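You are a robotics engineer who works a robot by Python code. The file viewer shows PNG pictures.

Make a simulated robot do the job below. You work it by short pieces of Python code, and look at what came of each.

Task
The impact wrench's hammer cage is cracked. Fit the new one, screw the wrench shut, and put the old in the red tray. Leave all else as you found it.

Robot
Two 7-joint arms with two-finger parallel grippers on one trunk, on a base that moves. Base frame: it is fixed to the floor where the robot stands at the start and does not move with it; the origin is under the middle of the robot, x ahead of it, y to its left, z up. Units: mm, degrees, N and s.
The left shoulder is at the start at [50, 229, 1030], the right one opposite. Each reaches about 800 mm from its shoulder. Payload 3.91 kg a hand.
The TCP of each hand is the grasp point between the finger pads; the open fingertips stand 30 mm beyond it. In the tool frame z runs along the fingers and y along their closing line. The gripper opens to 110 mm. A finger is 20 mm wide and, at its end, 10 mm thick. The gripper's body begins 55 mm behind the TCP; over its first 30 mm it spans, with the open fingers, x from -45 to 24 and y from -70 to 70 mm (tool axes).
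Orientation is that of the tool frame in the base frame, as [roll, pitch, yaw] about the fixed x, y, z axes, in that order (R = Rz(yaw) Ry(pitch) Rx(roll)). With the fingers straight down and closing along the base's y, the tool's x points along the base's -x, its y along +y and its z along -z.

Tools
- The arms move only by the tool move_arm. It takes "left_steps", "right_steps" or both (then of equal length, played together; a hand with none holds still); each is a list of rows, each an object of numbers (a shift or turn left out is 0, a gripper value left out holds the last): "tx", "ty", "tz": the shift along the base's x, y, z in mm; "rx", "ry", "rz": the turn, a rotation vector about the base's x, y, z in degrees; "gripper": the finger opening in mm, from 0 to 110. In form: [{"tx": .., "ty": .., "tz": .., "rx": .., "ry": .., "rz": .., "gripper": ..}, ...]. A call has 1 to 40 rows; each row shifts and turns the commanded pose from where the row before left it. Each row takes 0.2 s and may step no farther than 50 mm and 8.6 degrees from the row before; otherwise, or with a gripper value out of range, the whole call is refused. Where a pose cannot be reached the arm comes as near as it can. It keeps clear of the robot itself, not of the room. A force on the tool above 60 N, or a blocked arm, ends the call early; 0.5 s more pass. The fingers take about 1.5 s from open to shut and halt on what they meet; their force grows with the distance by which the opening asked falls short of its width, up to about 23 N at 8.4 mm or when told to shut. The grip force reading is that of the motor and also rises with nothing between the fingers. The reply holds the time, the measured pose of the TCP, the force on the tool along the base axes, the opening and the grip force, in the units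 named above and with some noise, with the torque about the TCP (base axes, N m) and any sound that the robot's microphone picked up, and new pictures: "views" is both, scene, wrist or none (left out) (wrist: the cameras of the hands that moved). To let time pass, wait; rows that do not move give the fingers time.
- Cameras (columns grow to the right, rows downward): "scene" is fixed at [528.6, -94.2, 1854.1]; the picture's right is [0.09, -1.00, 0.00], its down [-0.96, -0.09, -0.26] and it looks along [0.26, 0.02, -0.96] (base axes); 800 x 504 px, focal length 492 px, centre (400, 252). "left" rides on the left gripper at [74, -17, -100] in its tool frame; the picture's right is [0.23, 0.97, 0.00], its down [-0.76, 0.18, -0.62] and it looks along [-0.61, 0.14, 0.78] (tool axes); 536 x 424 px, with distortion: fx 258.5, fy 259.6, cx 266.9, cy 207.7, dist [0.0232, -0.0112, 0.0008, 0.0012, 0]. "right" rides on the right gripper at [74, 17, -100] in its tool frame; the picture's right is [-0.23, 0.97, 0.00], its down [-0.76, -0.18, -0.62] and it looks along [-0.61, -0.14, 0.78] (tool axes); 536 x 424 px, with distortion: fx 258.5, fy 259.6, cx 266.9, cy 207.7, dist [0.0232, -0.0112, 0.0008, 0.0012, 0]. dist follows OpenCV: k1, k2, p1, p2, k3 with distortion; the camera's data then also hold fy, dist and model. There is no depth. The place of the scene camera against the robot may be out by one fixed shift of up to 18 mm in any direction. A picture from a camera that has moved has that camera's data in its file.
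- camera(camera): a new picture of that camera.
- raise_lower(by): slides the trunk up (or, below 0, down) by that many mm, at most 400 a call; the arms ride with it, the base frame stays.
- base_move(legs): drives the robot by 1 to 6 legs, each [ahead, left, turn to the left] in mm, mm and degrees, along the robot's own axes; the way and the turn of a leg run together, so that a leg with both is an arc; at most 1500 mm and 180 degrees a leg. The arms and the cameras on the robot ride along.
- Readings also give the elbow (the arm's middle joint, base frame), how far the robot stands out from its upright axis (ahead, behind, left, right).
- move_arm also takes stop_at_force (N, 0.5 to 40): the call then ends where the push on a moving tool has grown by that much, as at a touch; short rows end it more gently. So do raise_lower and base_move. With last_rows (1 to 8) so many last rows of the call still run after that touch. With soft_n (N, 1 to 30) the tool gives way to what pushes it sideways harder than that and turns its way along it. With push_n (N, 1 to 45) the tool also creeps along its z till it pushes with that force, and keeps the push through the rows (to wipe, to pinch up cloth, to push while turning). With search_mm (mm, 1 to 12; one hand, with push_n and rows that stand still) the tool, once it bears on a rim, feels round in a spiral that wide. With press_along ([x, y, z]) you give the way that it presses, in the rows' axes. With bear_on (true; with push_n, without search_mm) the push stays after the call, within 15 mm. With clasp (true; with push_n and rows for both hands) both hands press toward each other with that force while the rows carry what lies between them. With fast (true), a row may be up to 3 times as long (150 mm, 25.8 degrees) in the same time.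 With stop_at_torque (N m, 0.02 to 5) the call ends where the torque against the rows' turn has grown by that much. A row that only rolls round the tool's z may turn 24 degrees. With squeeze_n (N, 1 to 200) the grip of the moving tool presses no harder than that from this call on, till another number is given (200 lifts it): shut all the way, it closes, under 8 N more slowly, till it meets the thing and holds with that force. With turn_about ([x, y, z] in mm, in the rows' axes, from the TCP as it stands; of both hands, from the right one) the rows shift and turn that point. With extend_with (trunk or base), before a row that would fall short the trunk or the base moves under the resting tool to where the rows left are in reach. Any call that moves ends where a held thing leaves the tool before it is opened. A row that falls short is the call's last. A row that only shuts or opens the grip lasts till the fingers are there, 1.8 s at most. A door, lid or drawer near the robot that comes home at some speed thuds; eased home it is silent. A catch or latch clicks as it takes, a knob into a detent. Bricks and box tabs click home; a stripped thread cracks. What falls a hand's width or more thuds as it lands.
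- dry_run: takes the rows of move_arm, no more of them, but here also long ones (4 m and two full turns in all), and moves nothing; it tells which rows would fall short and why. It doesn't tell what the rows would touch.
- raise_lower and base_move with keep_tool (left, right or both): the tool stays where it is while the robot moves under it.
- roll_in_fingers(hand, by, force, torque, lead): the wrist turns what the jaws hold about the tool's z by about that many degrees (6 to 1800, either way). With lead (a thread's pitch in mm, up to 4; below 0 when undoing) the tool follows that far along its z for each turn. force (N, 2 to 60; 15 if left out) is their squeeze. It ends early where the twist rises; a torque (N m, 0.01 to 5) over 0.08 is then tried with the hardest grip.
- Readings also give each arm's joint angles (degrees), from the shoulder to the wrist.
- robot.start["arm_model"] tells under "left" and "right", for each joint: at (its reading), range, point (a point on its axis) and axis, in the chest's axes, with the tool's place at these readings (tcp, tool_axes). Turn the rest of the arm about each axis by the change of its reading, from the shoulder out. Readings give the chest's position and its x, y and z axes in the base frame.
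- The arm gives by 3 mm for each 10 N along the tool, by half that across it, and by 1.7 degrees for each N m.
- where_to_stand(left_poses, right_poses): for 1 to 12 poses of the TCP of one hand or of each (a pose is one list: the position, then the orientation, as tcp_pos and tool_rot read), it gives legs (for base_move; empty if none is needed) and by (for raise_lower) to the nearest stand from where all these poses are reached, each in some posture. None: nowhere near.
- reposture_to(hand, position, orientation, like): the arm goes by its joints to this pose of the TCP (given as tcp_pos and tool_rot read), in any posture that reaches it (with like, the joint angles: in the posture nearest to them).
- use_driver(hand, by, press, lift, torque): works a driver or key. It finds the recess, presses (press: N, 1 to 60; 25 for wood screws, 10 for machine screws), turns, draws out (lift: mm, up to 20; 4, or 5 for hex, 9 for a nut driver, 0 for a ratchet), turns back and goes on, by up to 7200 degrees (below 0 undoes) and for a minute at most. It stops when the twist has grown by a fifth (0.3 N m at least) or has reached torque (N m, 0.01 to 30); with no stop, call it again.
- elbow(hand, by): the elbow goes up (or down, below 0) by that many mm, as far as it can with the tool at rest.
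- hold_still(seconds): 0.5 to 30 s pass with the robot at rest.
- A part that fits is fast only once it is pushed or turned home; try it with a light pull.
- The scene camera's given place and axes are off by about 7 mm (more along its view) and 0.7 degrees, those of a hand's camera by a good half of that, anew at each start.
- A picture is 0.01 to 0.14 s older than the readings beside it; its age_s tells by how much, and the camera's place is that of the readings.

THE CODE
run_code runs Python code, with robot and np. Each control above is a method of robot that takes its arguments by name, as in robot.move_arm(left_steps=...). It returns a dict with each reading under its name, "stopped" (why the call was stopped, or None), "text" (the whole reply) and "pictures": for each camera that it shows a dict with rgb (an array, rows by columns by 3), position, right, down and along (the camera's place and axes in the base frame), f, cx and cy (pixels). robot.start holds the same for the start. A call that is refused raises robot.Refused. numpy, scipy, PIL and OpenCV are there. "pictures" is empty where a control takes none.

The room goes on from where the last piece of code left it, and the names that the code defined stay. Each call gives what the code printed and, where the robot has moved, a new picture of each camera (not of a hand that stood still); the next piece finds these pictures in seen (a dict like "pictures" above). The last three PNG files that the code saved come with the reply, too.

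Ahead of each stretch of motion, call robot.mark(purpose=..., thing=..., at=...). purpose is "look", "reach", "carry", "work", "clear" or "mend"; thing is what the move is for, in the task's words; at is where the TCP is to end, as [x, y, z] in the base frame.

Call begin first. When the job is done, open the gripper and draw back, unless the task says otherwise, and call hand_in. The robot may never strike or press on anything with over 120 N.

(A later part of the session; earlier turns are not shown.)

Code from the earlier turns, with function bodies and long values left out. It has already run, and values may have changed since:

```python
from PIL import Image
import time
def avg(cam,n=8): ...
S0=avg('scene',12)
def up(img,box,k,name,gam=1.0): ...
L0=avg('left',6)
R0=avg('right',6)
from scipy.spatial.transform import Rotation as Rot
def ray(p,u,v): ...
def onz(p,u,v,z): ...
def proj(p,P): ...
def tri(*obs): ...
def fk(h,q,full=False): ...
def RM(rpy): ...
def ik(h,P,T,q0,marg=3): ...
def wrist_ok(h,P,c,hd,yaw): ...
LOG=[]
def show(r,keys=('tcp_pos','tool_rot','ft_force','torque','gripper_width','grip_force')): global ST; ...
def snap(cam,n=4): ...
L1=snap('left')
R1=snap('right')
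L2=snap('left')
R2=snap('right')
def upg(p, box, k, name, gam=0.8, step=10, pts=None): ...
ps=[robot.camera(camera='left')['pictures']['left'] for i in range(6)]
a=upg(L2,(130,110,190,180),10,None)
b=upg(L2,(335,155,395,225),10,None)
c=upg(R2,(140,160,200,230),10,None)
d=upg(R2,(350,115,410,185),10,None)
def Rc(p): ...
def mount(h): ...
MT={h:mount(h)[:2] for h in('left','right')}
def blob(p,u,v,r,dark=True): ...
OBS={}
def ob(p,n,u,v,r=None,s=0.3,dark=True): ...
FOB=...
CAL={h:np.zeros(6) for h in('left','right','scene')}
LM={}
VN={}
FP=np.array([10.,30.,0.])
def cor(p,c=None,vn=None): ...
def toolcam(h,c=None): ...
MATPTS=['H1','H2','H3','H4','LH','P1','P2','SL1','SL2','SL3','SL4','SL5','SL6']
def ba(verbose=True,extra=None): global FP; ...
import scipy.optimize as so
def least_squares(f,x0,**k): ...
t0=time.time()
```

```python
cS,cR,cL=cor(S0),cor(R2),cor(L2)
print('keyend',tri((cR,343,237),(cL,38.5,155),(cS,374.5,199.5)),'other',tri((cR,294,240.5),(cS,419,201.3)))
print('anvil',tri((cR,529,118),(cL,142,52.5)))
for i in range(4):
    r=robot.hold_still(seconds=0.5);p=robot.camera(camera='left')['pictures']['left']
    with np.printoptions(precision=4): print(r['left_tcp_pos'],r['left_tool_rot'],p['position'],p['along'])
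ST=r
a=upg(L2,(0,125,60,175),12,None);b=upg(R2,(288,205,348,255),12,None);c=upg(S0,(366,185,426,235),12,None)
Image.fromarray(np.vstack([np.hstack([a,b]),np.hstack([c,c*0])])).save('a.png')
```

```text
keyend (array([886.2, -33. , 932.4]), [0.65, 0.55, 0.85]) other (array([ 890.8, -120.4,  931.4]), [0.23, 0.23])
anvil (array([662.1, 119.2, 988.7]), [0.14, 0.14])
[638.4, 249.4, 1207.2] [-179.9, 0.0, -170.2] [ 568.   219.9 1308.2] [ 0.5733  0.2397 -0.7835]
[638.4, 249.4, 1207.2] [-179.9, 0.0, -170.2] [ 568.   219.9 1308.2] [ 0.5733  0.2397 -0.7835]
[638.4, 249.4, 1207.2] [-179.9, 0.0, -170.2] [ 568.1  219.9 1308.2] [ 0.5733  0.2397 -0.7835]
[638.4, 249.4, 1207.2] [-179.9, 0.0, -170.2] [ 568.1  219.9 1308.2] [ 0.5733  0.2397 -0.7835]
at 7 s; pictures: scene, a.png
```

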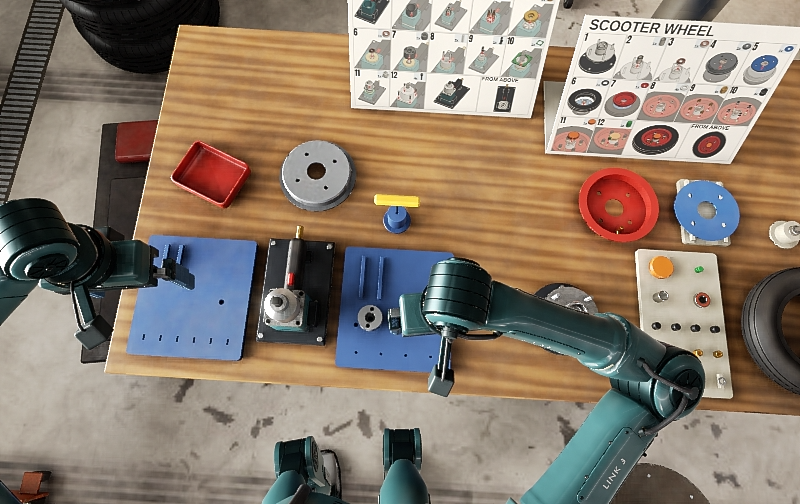

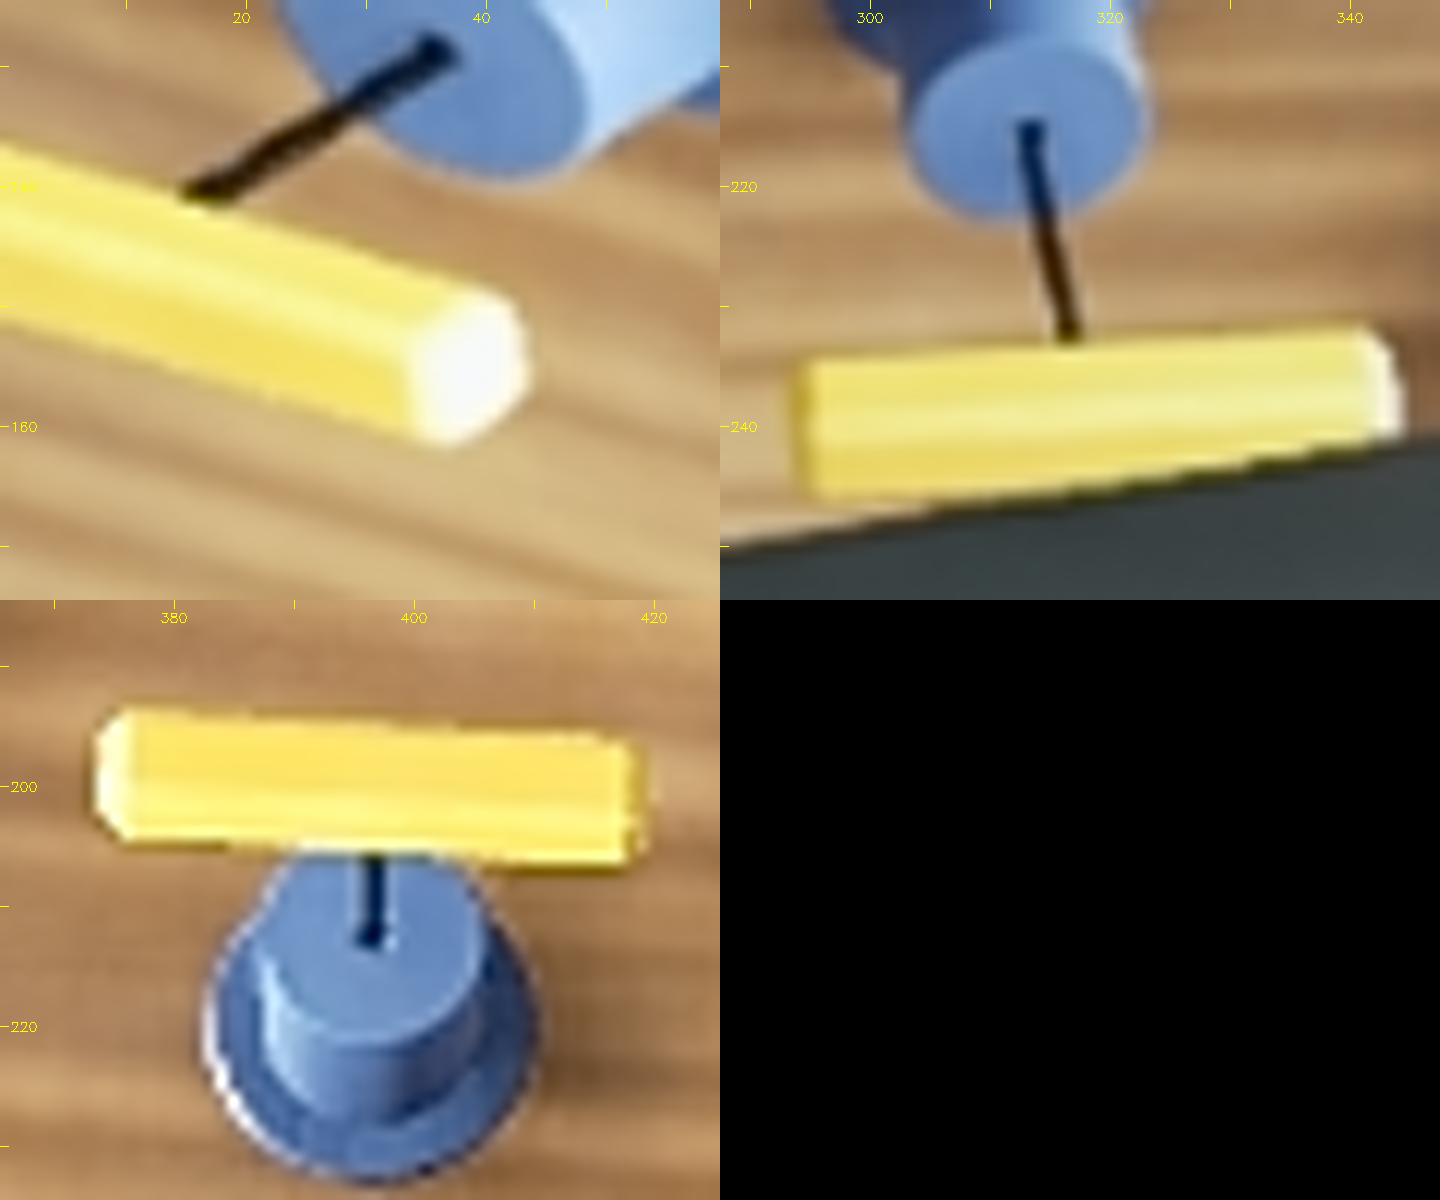

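```python
for p in (L0,L1,L2,R0,R1,R2): print(p['position'],p['tcp'],p['rot'])
def pose(h): return np.array(ST[h+'_tcp_pos'],float),RM(ST[h+'_tool_rot'])
def DN(yaw): return RM([180,0,yaw])
def toolR(z,x):
    z=np.array(z,float);z/=np.linalg.norm(z);x=np.array(x,float);x-=z*(x@z);x/=np.linalg.norm(x);return np.c_[x,np.cross(z,x),z]
def dense(P0,R0_,w0,wps,blend=25):
    # wps: (P,R or None,w or None); returns finely sampled poses with rounded corners and their 'cost' coordinate
    Ps=[np.array(P0,float)];Rs=[R0_];Ws=[w0]
    for w in wps:
        Ps.append(np.array(w[0],float));Rs.append(Rs[-1] if len(w)<2 or w[1] is None else w[1]);Ws.append(Ws[-1] if len(w)<3 or w[2] is None else w[2])
    P=[Ps[0]];Q=[Rot.from_matrix(Rs[0])];W=[Ws[0]]
    for i in range(len(Ps)-1):
        rv=Rot.from_matrix(Rs[i+1]@Rs[i].T).as_rotvec();L=max(np.linalg.norm(Ps[i+1]-Ps[i]),np.degrees(np.linalg.norm(rv))*5.6,1e-3)
        n=max(2,int(np.ceil(L)))
        for t in np.linspace(0,1,n+1)[1:]:
            P.append(Ps[i]+t*(Ps[i+1]-Ps[i]));Q.append(Rot.from_rotvec(rv*t)*Rot.from_matrix(Rs[i]));W.append(Ws[i]+t*(Ws[i+1]-Ws[i]))
    P=np.array(P);q=np.array([x.as_quat() for x in Q])
    for i in range(1,len(q)):
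        if q[i]@q[i-1]<0:q[i]*=-1
    A=np.c_[P,q];b=int(min(blend,len(A)-1))
    if b>1 and len(wps)>1:
        E=np.vstack([2*A[0]-A[b:0:-1],A,2*A[-1]-A[-2:-b-2:-1]]);k=np.hanning(2*b+1);k/=k.sum()
        A=np.c_[tuple(np.convolve(E[:,j],k,'valid') for j in range(7))]
    return A,np.array(W)
def prof(n):
    t=np.linspace(0,1,201);a=min(0.5,2.0/n);v=np.minimum(1,np.minimum(t,1-t)/a)+0.15;s=np.r_[0,np.cumsum((v[1:]+v[:-1]))];s/=s[-1]
    return np.interp(np.linspace(0,1,n+1),t,s)
def plan(h,wps,v=42,n=None,blend=25,start=None):
    P0,R_=pose(h) if start is None else start
    A,W=dense(P0,R_,GW[h],wps,blend)
    n0=n or max(1,int(np.ceil((len(A)-1)/v)))
    for m in range(n0,200):
        s=prof(m)*(len(A)-1)
        if n or np.diff(s).max()<=v+1e-6: break
    B=np.c_[tuple(np.interp(s,np.arange(len(A)),A[:,j]) for j in range(7))];Wm=np.interp(s,np.arange(len(A)),W)
    rows=[]
    for i in range(1,len(B)):
        d=B[i,:3]-B[i-1,:3];rv=np.degrees((Rot.from_quat(B[i,3:])*Rot.from_quat(B[i-1,3:]).inv()).as_rotvec())
        row=dict(tx=float(d[0]),ty=float(d[1]),tz=float(d[2]),rx=float(rv[0]),ry=float(rv[1]),rz=float(rv[2]))
        if np.ptp(W)>1e-6: row['gripper']=float(np.clip(Wm[i],0,110))
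        rows.append(row)
    return rows
GW=dict(left=110.,right=110.)
def brief(r,hs):
    print('t',r['clock'],'stopped:',r['stopped'])
    for h in hs: print(' ',h,r[h+'_tcp_pos'],r[h+'_tool_rot'],'F',r[h+'_ft_force'],'T',r[h+'_torque'],'w',r[h+'_gripper_width'],'g',r[h+'_grip_force'],'q',r[h+'_joint angles'])
    std=('clock','left_','right_','trunk travel','robot x','stands out','chest ')
    for l in r['text'].split('\n'):
        if not l.startswith(std) or l.split(':')[0] not in robot.start: print('  |',l)
def run(left=None,right=None,quiet=False,**k):
    global ST
    a={}
    if left is not None:a['left_steps']=left
    if right is not None:a['right_steps']=right
    r=robot.move_arm(**a,**k);ST=r
    for h,rows in(('left',left),('right',right)):
        for row in rows or []:
            if 'gripper' in row: GW[h]=row['gripper']
    if not quiet: brief(r,[h for h,x in(('left',left),('right',right)) if x is not None])
    return r
def both(lw,rw,v=42,**k):
    n=max(len(plan('left',lw,v,**k)),len(plan('right',rw,v,**k)))
    return plan('left',lw,v,n,**k),plan('right',rw,v,n,**k)
def go(h,wps,v=42,blend=25,dry=False,**k):
    rows=plan(h,wps,v,blend=blend)
    if dry: print(len(rows),robot.dry_run(**{h+'_steps':rows})['text']);return
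    return run(**{h:rows},**k)
AX=np.array([663.3,119.0])
dv=np.array([0.45,-0.89,0]);PARK_R=toolR(dv*0.707+[0,0,-0.707],[0,0,-1]);PARK_P=np.array([*(AX-185*dv[:2]),1010])
lw=[(PARK_P,PARK_R)];rw=[([870,-80,1030],DN(93),50),([888.5,-76.7,995],None,None)]
l,r_=both(lw,rw);print(len(l),PARK_P)
print(robot.dry_run(left_steps=l,right_steps=r_)['text'])
go('right',rw+[([888.5,-76.7,938],)],dry=True)
```

```text
[ 371.1  177.4 1137.4] [ 445.3  194.  1036.4] [-179.9    0.1  180. ]
[ 372.8  176.6 1307.9] [ 446.   194.5 1206.8] [-179.9    0.   180. ]
[ 567.9  219.8 1308. ] [ 638.3  249.3 1207. ] [-179.9    0.  -170.2]
[ 290.7 -186.2 1095. ] [ 363.8 -203.7  994.1] [-180.     0.   179.9]
[ 289.7 -185.1 1262.9] [ 363.7 -201.6 1162.2] [-180.     0.   179.9]
[ 549.  -150.4 1264.7] [ 624.1 -155.7 1164.9] [-180.    -0.1 -170.1]
16 [ 580.   283.6 1010. ]
every row is in reach
17 every row is in reach
at 7 s; pictures: scene
```

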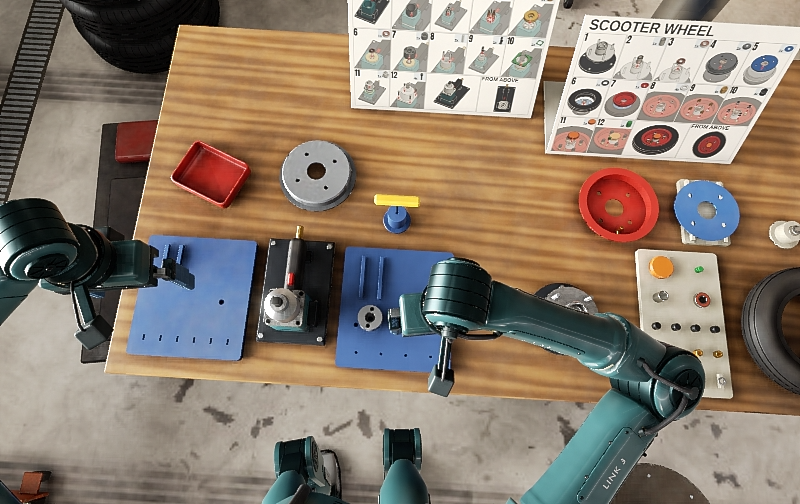

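```python
robot.mark(purpose='reach',thing='hex key',at=[888.5,-76.7,938])
run(l,r_)
L3=snap('left');R3=snap('right')
def over(p,names=None):
    q=cor(p);return np.array([proj(q,LM[n]) for n in (names or LM)])
upg(L3,(120,0,400,220),5,'a.png',pts=over(L3));upg(R3,(150,0,430,280),4,'b.png',pts=np.vstack([over(R3),proj(cor(R3),[[886.2,-33,932.4],[890.8,-120.4,931.4]])]))
```

```text
t 10.9 stopped: None
  left [578.4, 285.3, 1010.0] [179.7, 44.7, 116.8] F [-0.2, -0.2, 0.1] T [-0.02, -0.02, -0.01] w 109.8 g 0.1 q [70.3, 82.5, -80.0, 120.3, 115.1, -48.7, -49.0]
  right [888.2, -77.4, 994.3] [-180.0, 0.1, 93.0] F [0.7, -0.1, -0.4] T [-0.01, 0.02, 0.01] w 50.3 g 0.0 q [88.2, 12.7, -89.4, 37.6, -91.3, 88.8, -58.2]
  | left joints allow a turn about the tool's z of: [120.0, -220.0]
  | right joints allow a turn about the tool's z of: [230.0, -110.0]
Traceback (most recent call last):
  File "code15", line 7, in <module>
    upg(L3,(120,0,400,220),5,'a.png',pts=over(L3));upg(R3,(150,0,430,280),4,'b.png',pts=np.vstack([over(R3),proj(cor(R3),[[886.2,-33,932.4],[890.8,-120.4,931.4]])]))
                                                   ~~~^^^^^^^^^^^^^^^^^^^^^^^^^^^^^^^^^^^^^^^^^^^^^^^^^^^^^^^^^^^^^^^^^^^^^^^^^^^^^^^^^^^^^^^^^^^^^^^^^^^^^^^^^^^^^^^
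  File "code9", line 16, in upg
    cv2.circle(a,(int(round((u-x0+.5)*k)),int(round((v-y0+.5)*k))),2,(255,0,255),-1)
    ~~~~~~~~~~^^^^^^^^^^^^^^^^^^^^^^^^^^^^^^^^^^^^^^^^^^^^^^^^^^^^^^^^^^^^^^^^^^^^^^
cv2.error: OpenCV(4.12.0) :-1: error: (-5:Bad argument) in function 'circle'
> Overload resolution failed:
>  - Can't parse 'center'. Sequence item with index 0 has a wrong type
>  - Can't parse 'center'. Sequence item with index 0 has a wrong type
at 11 s; pictures: scene, right, left, a.png
```

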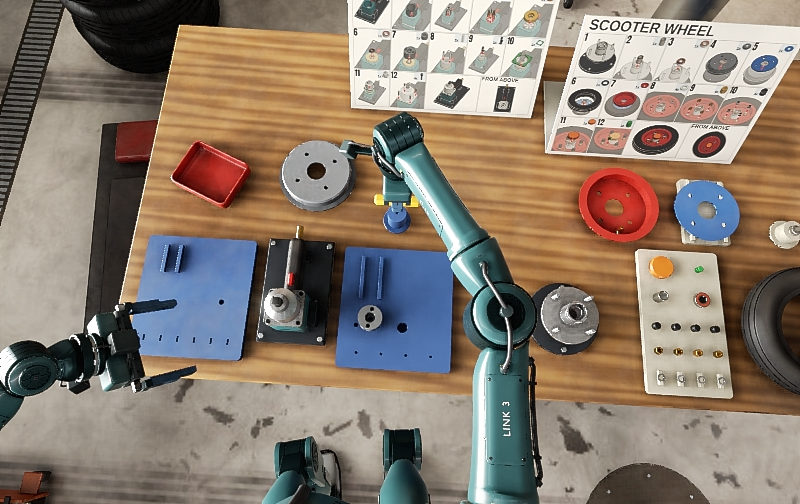

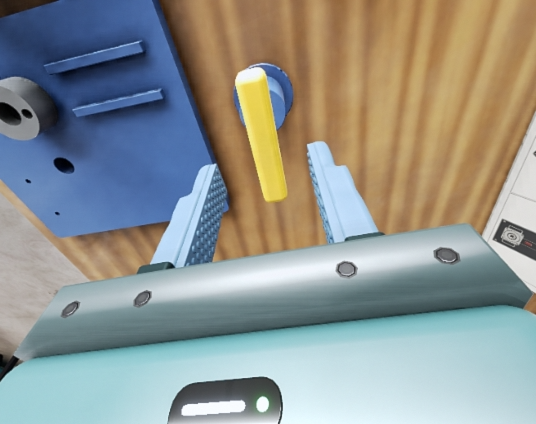

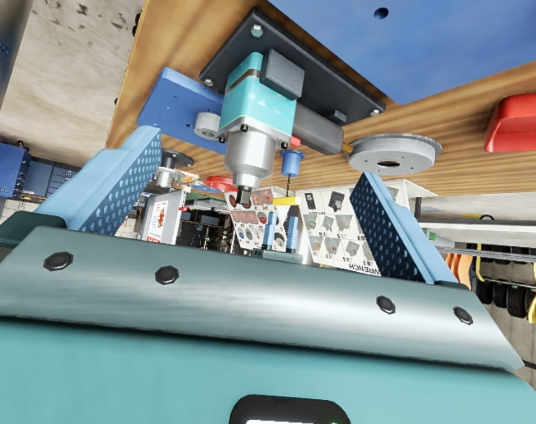

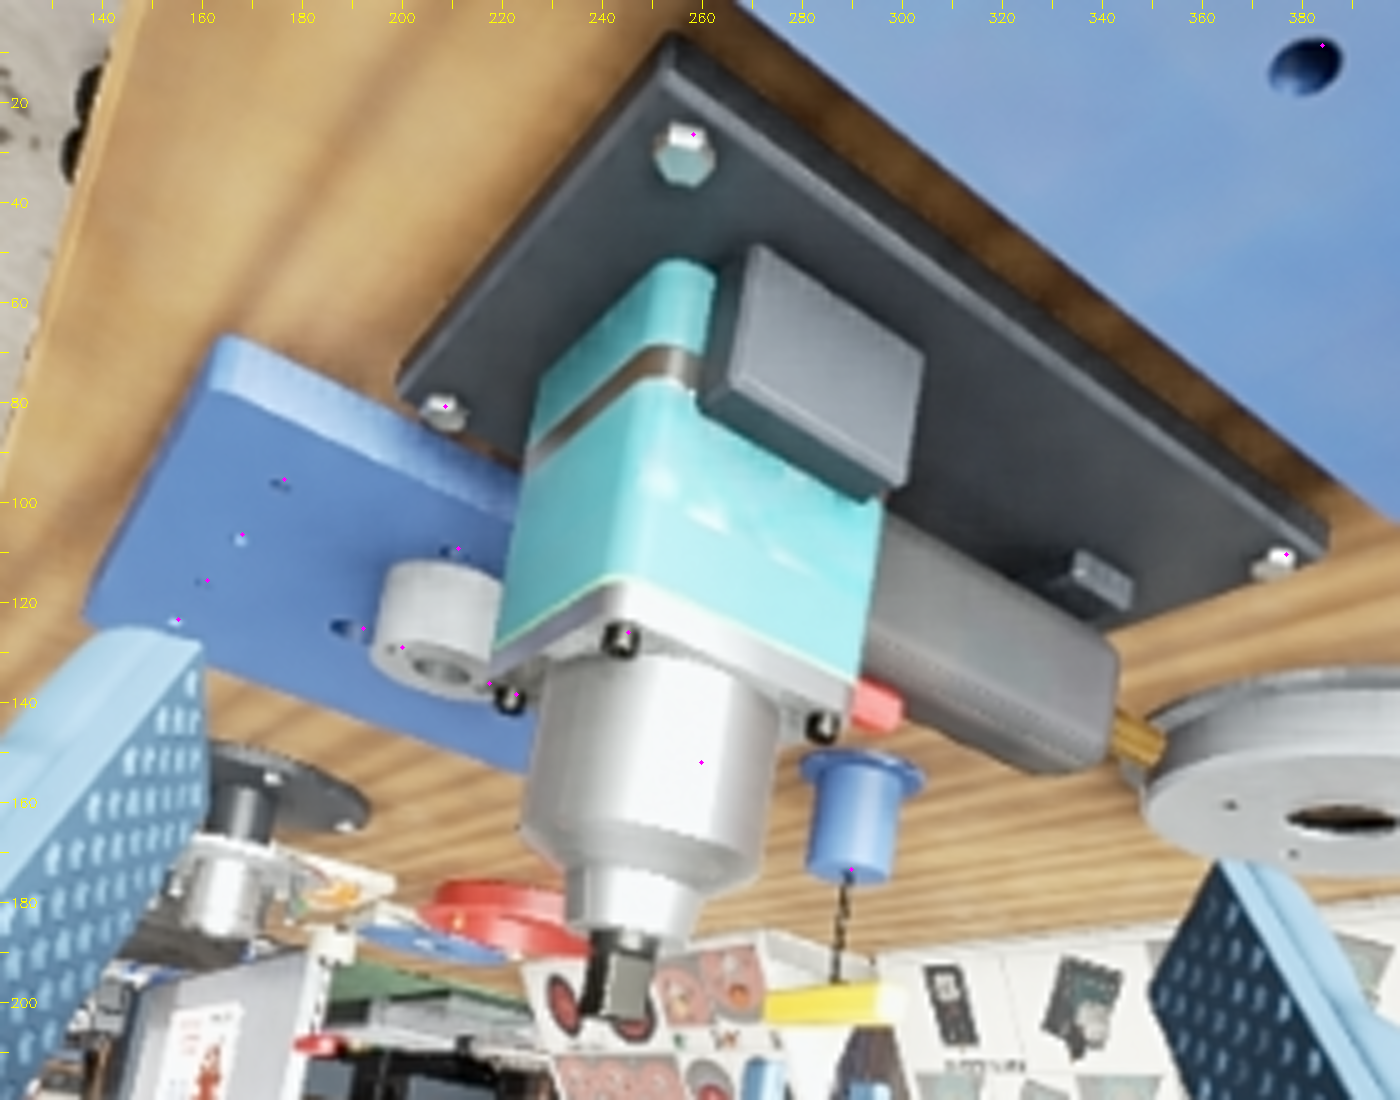

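```python
_upg=upg
def upg(p,box,k,name,gam=0.8,step=10,pts=None):
    if pts is not None:
        pts=np.atleast_2d(pts);pts=pts[(np.abs(pts)<2000).all(1)]
    return _upg(p,box,k,name,gam,step,pts)
def vis(p,names=None):
    q=cor(p);o={}
    for n in names or LM:
        d=LM[n]-q['position'];z=d@q['along']
        if z>0.55*np.linalg.norm(d): o[n]=proj(q,LM[n])
    return o
def over(p,names=None): return np.array(list(vis(p,names).values()))
upg(R3,(0,20,360,260),4,'a.png',pts=np.vstack([over(R3),proj(cor(R3),[[886.2,-33,932.4],[890.8,-120.4,931.4]])]))
upg(R3,(190,50,350,230),7,'b.png')
upg(L3,(205,105,305,210),12,'c.png')
```

```text
at 11 s; pictures: a.png, b.png, c.png
```

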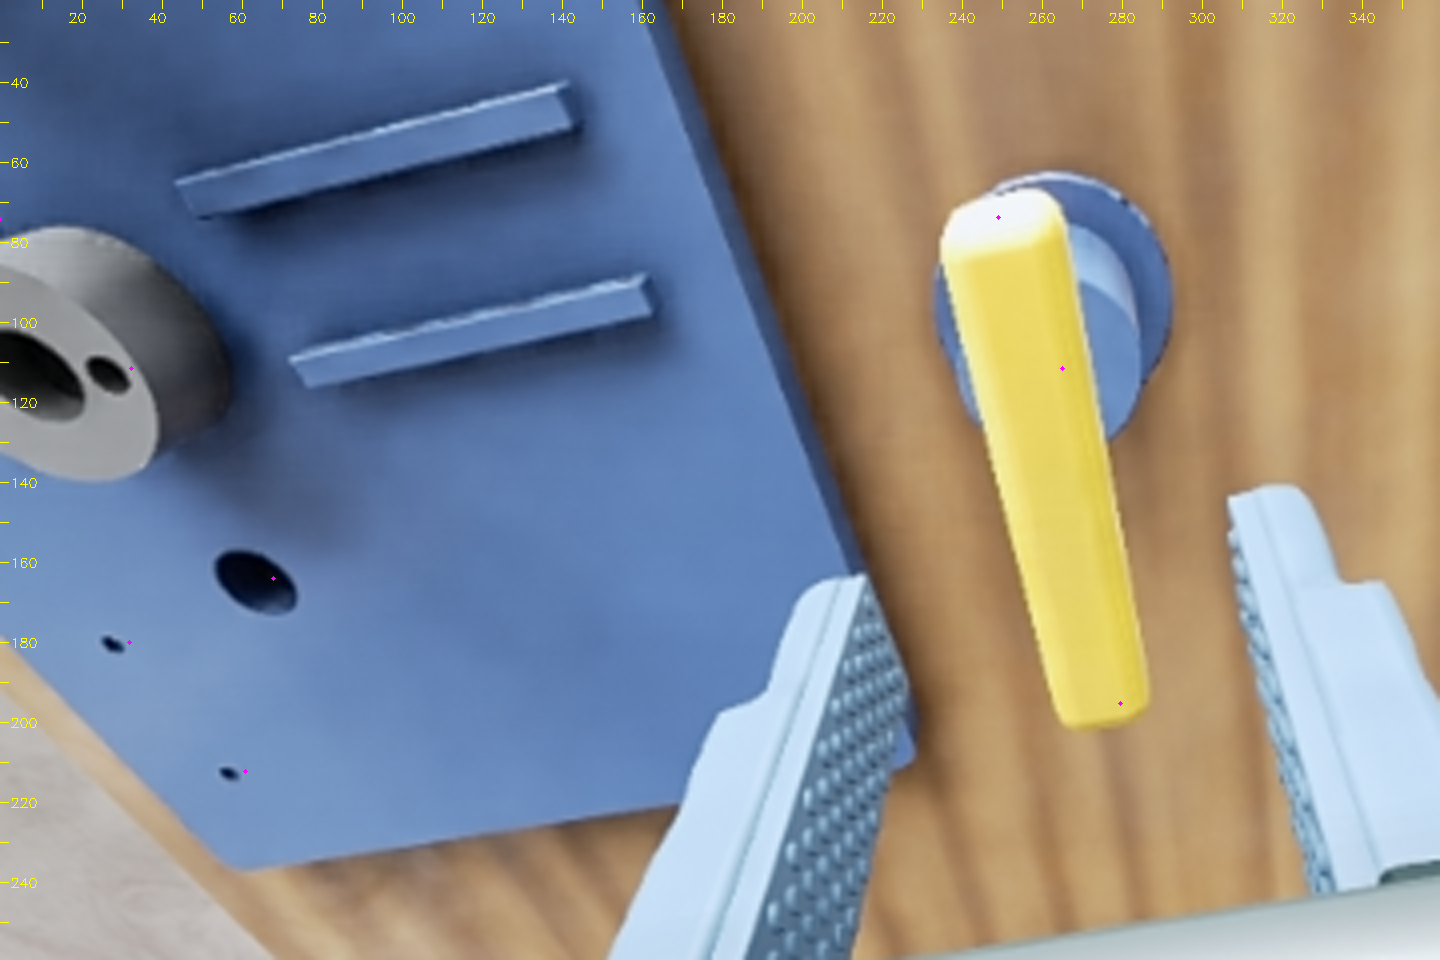

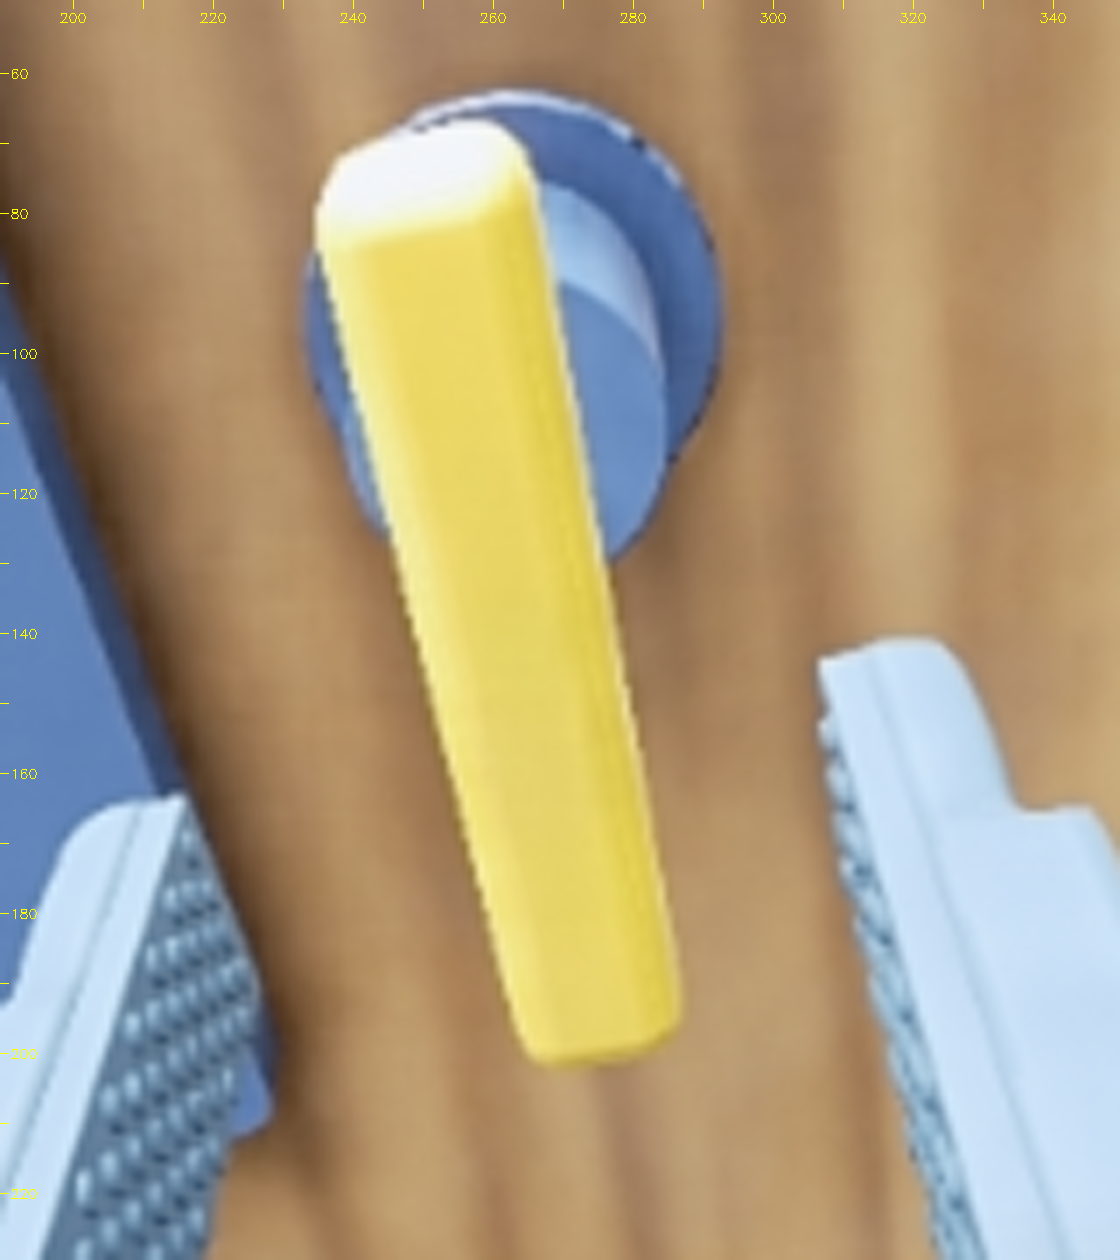

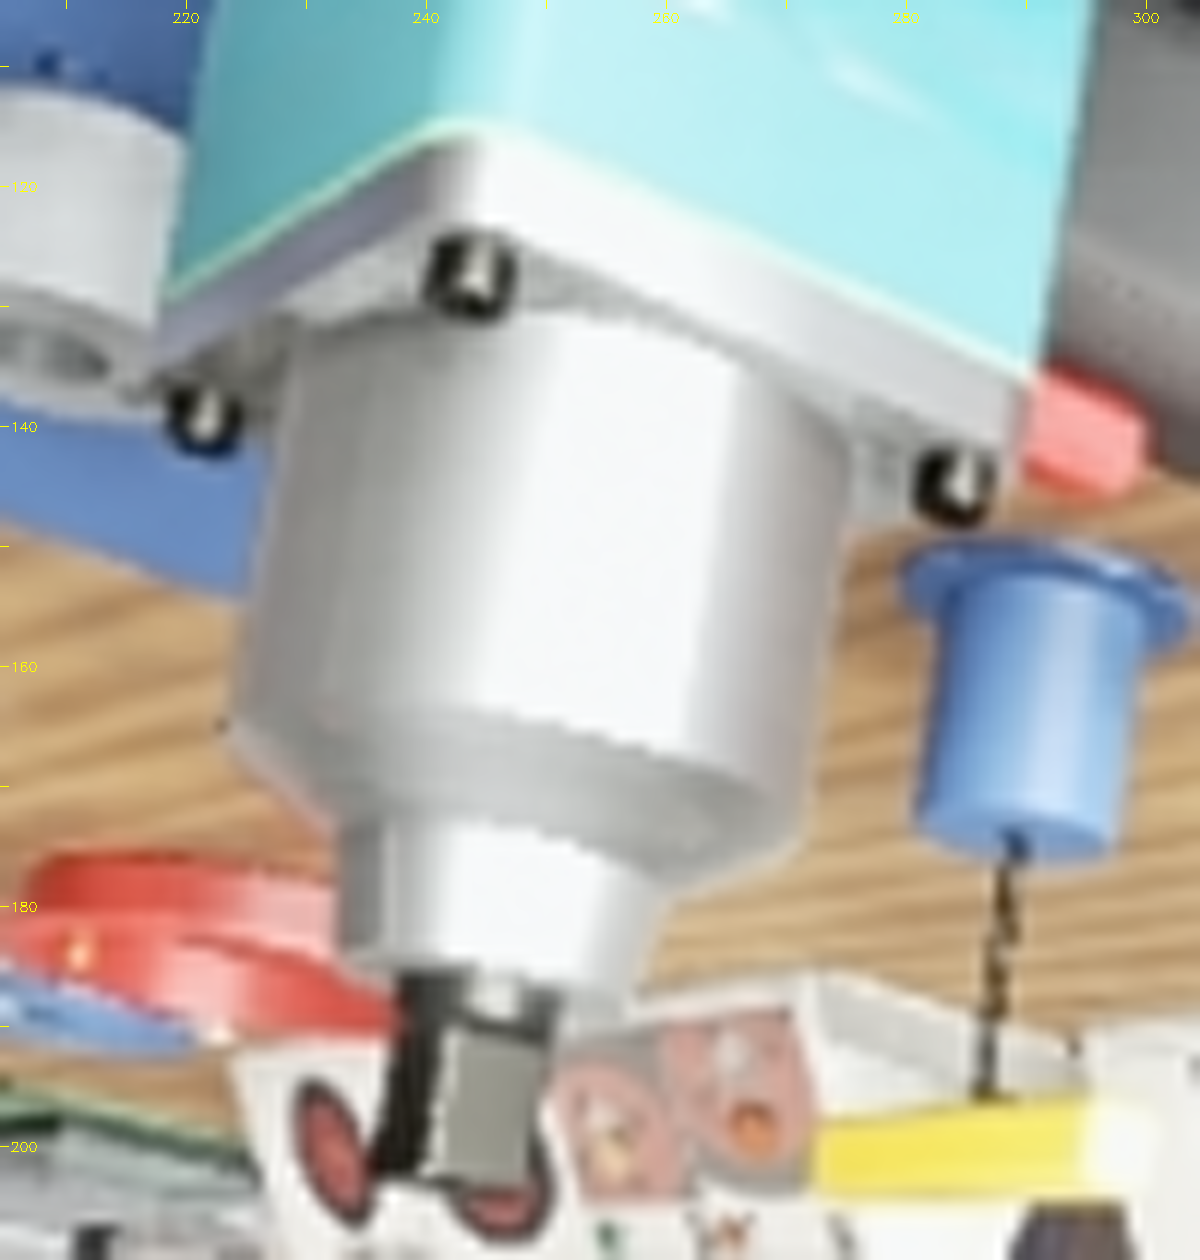

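```python
ob(R3,'H3',27.7,180.4,4.5);ob(R3,'H4',56.8,212.7,4.5);ob(R3,'BIG',63.5,165,None,.5);ob(R3,'CB',26.5,113,None,.4)
ob(L3,'LH',380.8,12.7,None,.4);ob(L3,'H1',175.8,96.3,None,.6);ob(L3,'H2',167,107.2,None,.7);ob(L3,'H4',154.6,123.8,None,.7);ob(L3,'BIG',189.8,125.2,None,.7)
ob(L3,'sNL',243.6,127.4,None,.4);ob(L3,'sNR',221.5,139.3,None,.4);ob(L3,'sFL',284.1,145,None,.4);ob(L3,'KH',289.2,174.3,None,.6)
ob(L3,'B1',256.6,31.5,None,1);ob(L3,'B2',208.3,82.8,None,1);ob(L3,'B4',374.5,112.7,None,1)
ob(L2,'sFL',181.8,75,None,.7)
ob(R3,'KE1',250.3,75,None,.6);ob(L2,'KE1',38.5,155,None,.6);ob(R2,'KE1',343,237,None,.8);ob(L3,'KE1',297.7,200,None,.8);ob(S0,'KE1',374.5,199.5,None,.8)
FOB+=[('right',(1,-1,50.3),216.3,162.8),('right',(1,1,50.3),306.5,143.6)]
ba()
```

```text
cost 34.6 n 319 FP [ 9.96 29.24  0.67]
left [ 1.7   0.74  3.91 -0.29  0.06  0.23] [0.27 0.45 0.59 0.09 0.08 0.07]
right [ 1.05  0.91 -0.71  0.24  0.08 -0.01] [0.25 0.49 0.62 0.1  0.07 0.07]
scene [ 7.45  2.75 12.63  0.32  0.74  0.57] [3.9  5.37 2.1  0.31 0.22 0.09]
B1 [612.64 178.83 835.46] [0.6  0.56 0.9 ]
B2 [614.7   59.   835.61] [0.71 0.73 1.26]
B4 [808.13 183.13 835.14] [0.98 0.77 1.33]
BIG [ 651.45 -105.11  835.85] [0.56 0.49 0.86]
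CA [646.26 -37.01 864.43] [0.74 0.69 2.01]
CB [680.32 -42.06 864.09] [0.52 0.41 0.73]
H1 [594.93 -16.89 836.04] [0.49 0.45 0.59]
H2 [596.   -66.55 836.  ] [0.47 0.41 0.59]
H3 [ 596.88 -116.56  836.04] [0.5  0.4  0.59]
H4 [ 597.88 -166.4   836.05] [0.49 0.42 0.59]
KE1 [886.74 -33.55 932.84] [0.43 0.49 1.14]
KH [885.42 -75.38 869.34] [1.15 0.88 1.43]
LH [674.02 269.17 836.09] [0.54 0.45 0.58]
P1 [649.81 -11.09 836.04] [0.93 0.9  0.6 ]
SL1 [594.85 242.7  836.02] [0.54 0.45 0.59]
SL2 [593.98 276.63 836.05] [0.56 0.48 0.59]
SL3 [593.24 310.59 836.03] [0.59 0.52 0.6 ]
SL4 [592.68 344.57 836.03] [0.61 0.57 0.6 ]
SL5 [591.99 378.6  836.03] [0.66 0.64 0.6 ]
SL6 [591.57 412.53 836.04] [0.69 0.68 0.6 ]
sFL [689.86 147.37 915.23] [0.87 0.99 0.91]
sFR [690.46  91.82 915.31] [1.1  1.53 3.03]
sNL [633.67 146.57 915.39] [0.48 0.54 0.67]
sNR [635.01  90.85 915.08] [0.49 0.54 0.72]
view 6 scene rms 0.21 None []
view 3 right rms 0.26 [-0.12  0.03 -0.06  0.02  0.06 -0.01] []
view 1 right rms 0.2 [ 0.07 -0.11  0.03 -0.04 -0.04 -0.05] []
view 0 left rms 0.16 [-0.13 -0.05 -0.16 -0.01  0.1  -0.04] []
view 2 left rms 0.18 [-0.04  0.17 -0.02  0.07  0.02  0.04] []
view 4 left rms 0.22 [ 0.19 -0.15  0.26 -0.07 -0.12 -0.04] []
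view 8 right rms 0.13 [-0.   -0.02 -0.04 -0.   -0.02  0.03] []
view 7 left rms 0.4 [ 0.03  0.14 -0.   -0.    0.01  0.05] []
fing 0.66 0.68
at 11 s; pictures: none, as the robot has not moved
```

```python
from scipy.spatial import ConvexHull
def sdist(poly_pts,E):
    h=ConvexHull(poly_pts);return (E@h.equations[:,:2].T+h.equations[:,2]).max(1)
def bar(x):
    cx,cy,cz,yaw,L,w,hh,r=x;a=np.radians(yaw);ex=np.array([np.cos(a),np.sin(a),0]);ey=np.array([-ex[1],ex[0],0]);P=[]
    for s in(-1,1):
        for t in np.radians(np.arange(7.5,360,15)):
            P.append([cx,cy,cz]+ex*s*L/2+ey*(np.sign(np.cos(t))*(w/2-r)+r*np.cos(t))+np.array([0,0,np.sign(np.sin(t))*(hh/2-r)+r*np.sin(t)]))
    return np.array(P)
E3=np.array([[234.6,80],[238.3,71.5],[255,66.3],[264,70],[268,90],[275.6,126],[282,163],[286.8,192],[285,197],[278,200.3],[267,201.6],[263,197],[255,165],[245,125],[238.5,100]])
E2=np.array([[293.4,238],[296,234.3],[310,233.3],[339,231.4],[343,234],[344.6,239],[296,246],[305,245.8]])
EL=np.array([[0,136.6],[20,142.2],[39,148.3],[43.5,152],[43.2,158],[37,161.7],[20,157],[0,151.8]])
f=lambda x:np.r_[sdist(proj(cor(R3),bar(x)),E3)/.4,sdist(proj(cor(R2),bar(x)),E2)/.6,sdist(proj(cor(L2),bar(x)),EL)/.6,(x[7]-4)/1]
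r=so.least_squares(f,[888,-77,933,93,88,17,17,4]);print(r.x.round(2).tolist(),r.fun.round(1))
KEY=r.x
q=cor(R3);t,R=MT['right'];print('tool by cam',R3['position']-Rc(R3)@R.T@t,Rot.from_matrix(Rc(R3)@R.T).as_euler('xyz',degrees=True))
```

```text
[887.31, -74.46, 933.17, 91.16, 85.64, 17.68, 18.5, 5.07] [-2.2 -1.1  1.5 -1.7 -0.8  1.8  1.1  0.7 -1.9  0.3  0.7  1.1  0.7  0.3
  0.6  2.2 -0.6 -0.2  0.4 -0.9  0.2  0.3  0.7 -0.1  0.6 -0.  -0.6 -0.6
 -0.3  0.1  1.   1.1]
tool by cam [887.2 -76.6 994.6] [179.9   0.2  92.9]
at 11 s; pictures: none, as the robot has not moved
```

```python
def campose(p):
    t,R=MT[p['cam']];T=Rc(p)@R.T;return p['position']-T@t,T
def pose(h):
    p=robot.camera(camera=h)['pictures'][h];p['cam']=h;P,T=campose(p)
    P2,T2=np.array(ST[h+'_tcp_pos'],float),RM(ST[h+'_tool_rot'])
    return (P+P2)/2,Rot.from_matrix([T,T2]).mean().as_matrix()
def rpy(T): return Rot.from_matrix(T).as_euler('xyz',degrees=True)
rows=plan('right',[([887,-74.8,939],DN(91.5),30)],v=25)+[dict(gripper=0)]
run(right=rows)
L4=snap('left');R4=snap('right')
print(pose('right')[0],campose(R4)[0])
upg(L4,(255,140,330,240),10,'a.png');upg(R4,(190,50,350,260),5,'b.png')
```

```text
t 12.6 stopped: None
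  right [888.0, -73.0, 938.9] [-179.9, 0.1, 91.8] F [0.7, -0.3, 0.0] T [-0.03, -0.01, -0.03] w 17.5 g 22.9 q [83.0, 10.8, -90.4, 33.9, -92.4, 83.6, -58.6]
  | right joints allow a turn about the tool's z of: [230.0, -110.0]
[888.4 -73.2 938.3] [888.9 -73.5 937.7]
at 13 s; pictures: scene, right, a.png, b.png
```

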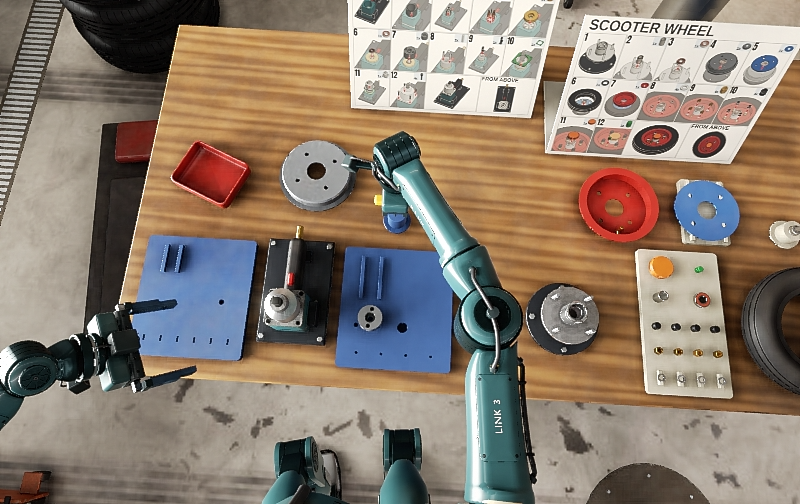

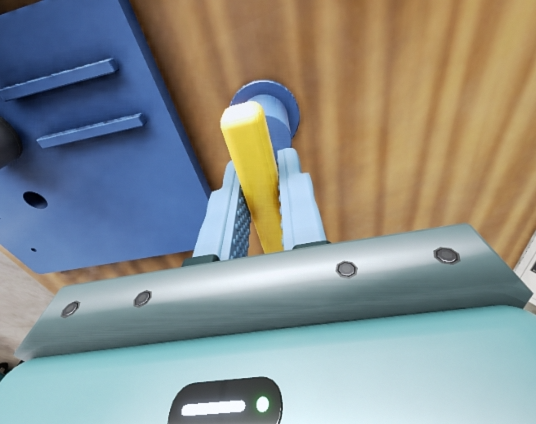

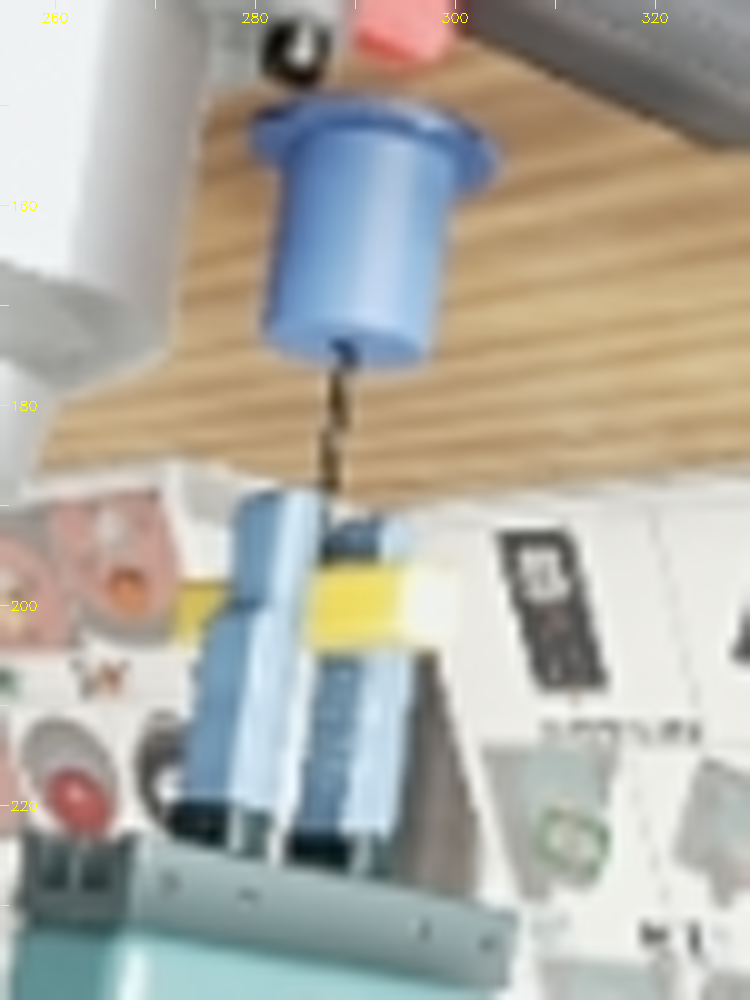

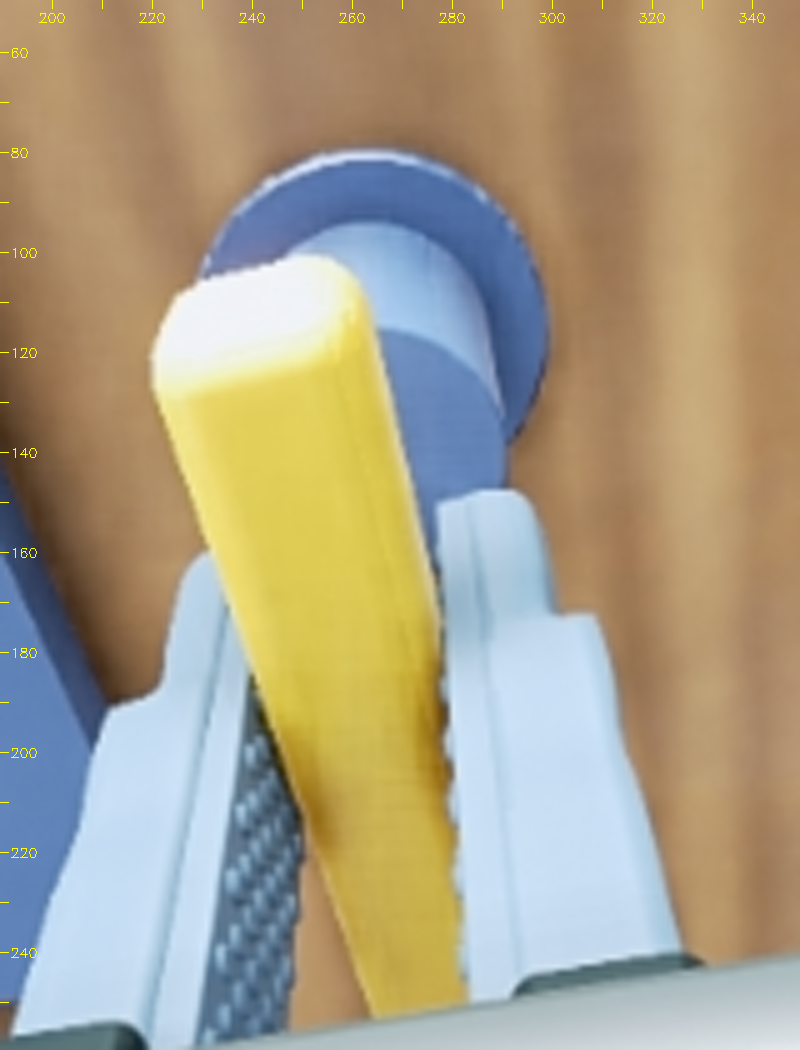

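```python
KEYHOME=pose('right')
ob(R4,'H4',33.5,249.7,4.5);ob(R4,'BIG',35.5,200,None,.7)
robot.mark(purpose='carry',thing='hex key to the near right screw',at=[635,91,1045])
P=KEYHOME[0]
go('right',[(P+[0,0,75],),([800,-25,1050],),([645,62,1055],),([635.5,91.5,1048],)],v=38,blend=20)
L5=snap('left');R5=snap('right')
print(pose('right')[0],campose(R5)[0])
upg(L5,(180,110,290,260),8,'a.png');upg(R5,(130,0,400,260),4,'b.png',pts=over(R5))
```

```text
t 15.7 stopped: None
  right [634.5, 90.1, 1047.6] [-180.0, 0.1, 91.7] F [-0.2, 0.0, -0.2] T [0.01, 0.0, 0.04] w 17.4 g 23.3 q [93.8, 8.9, -87.9, 91.5, -86.1, 92.7, 1.0]
  | right joints allow a turn about the tool's z of: [170.0, -170.0]
[ 634.8   90.2 1048. ] [ 635.1   90.4 1048.3]
at 16 s; pictures: scene, right, a.png, b.png
```

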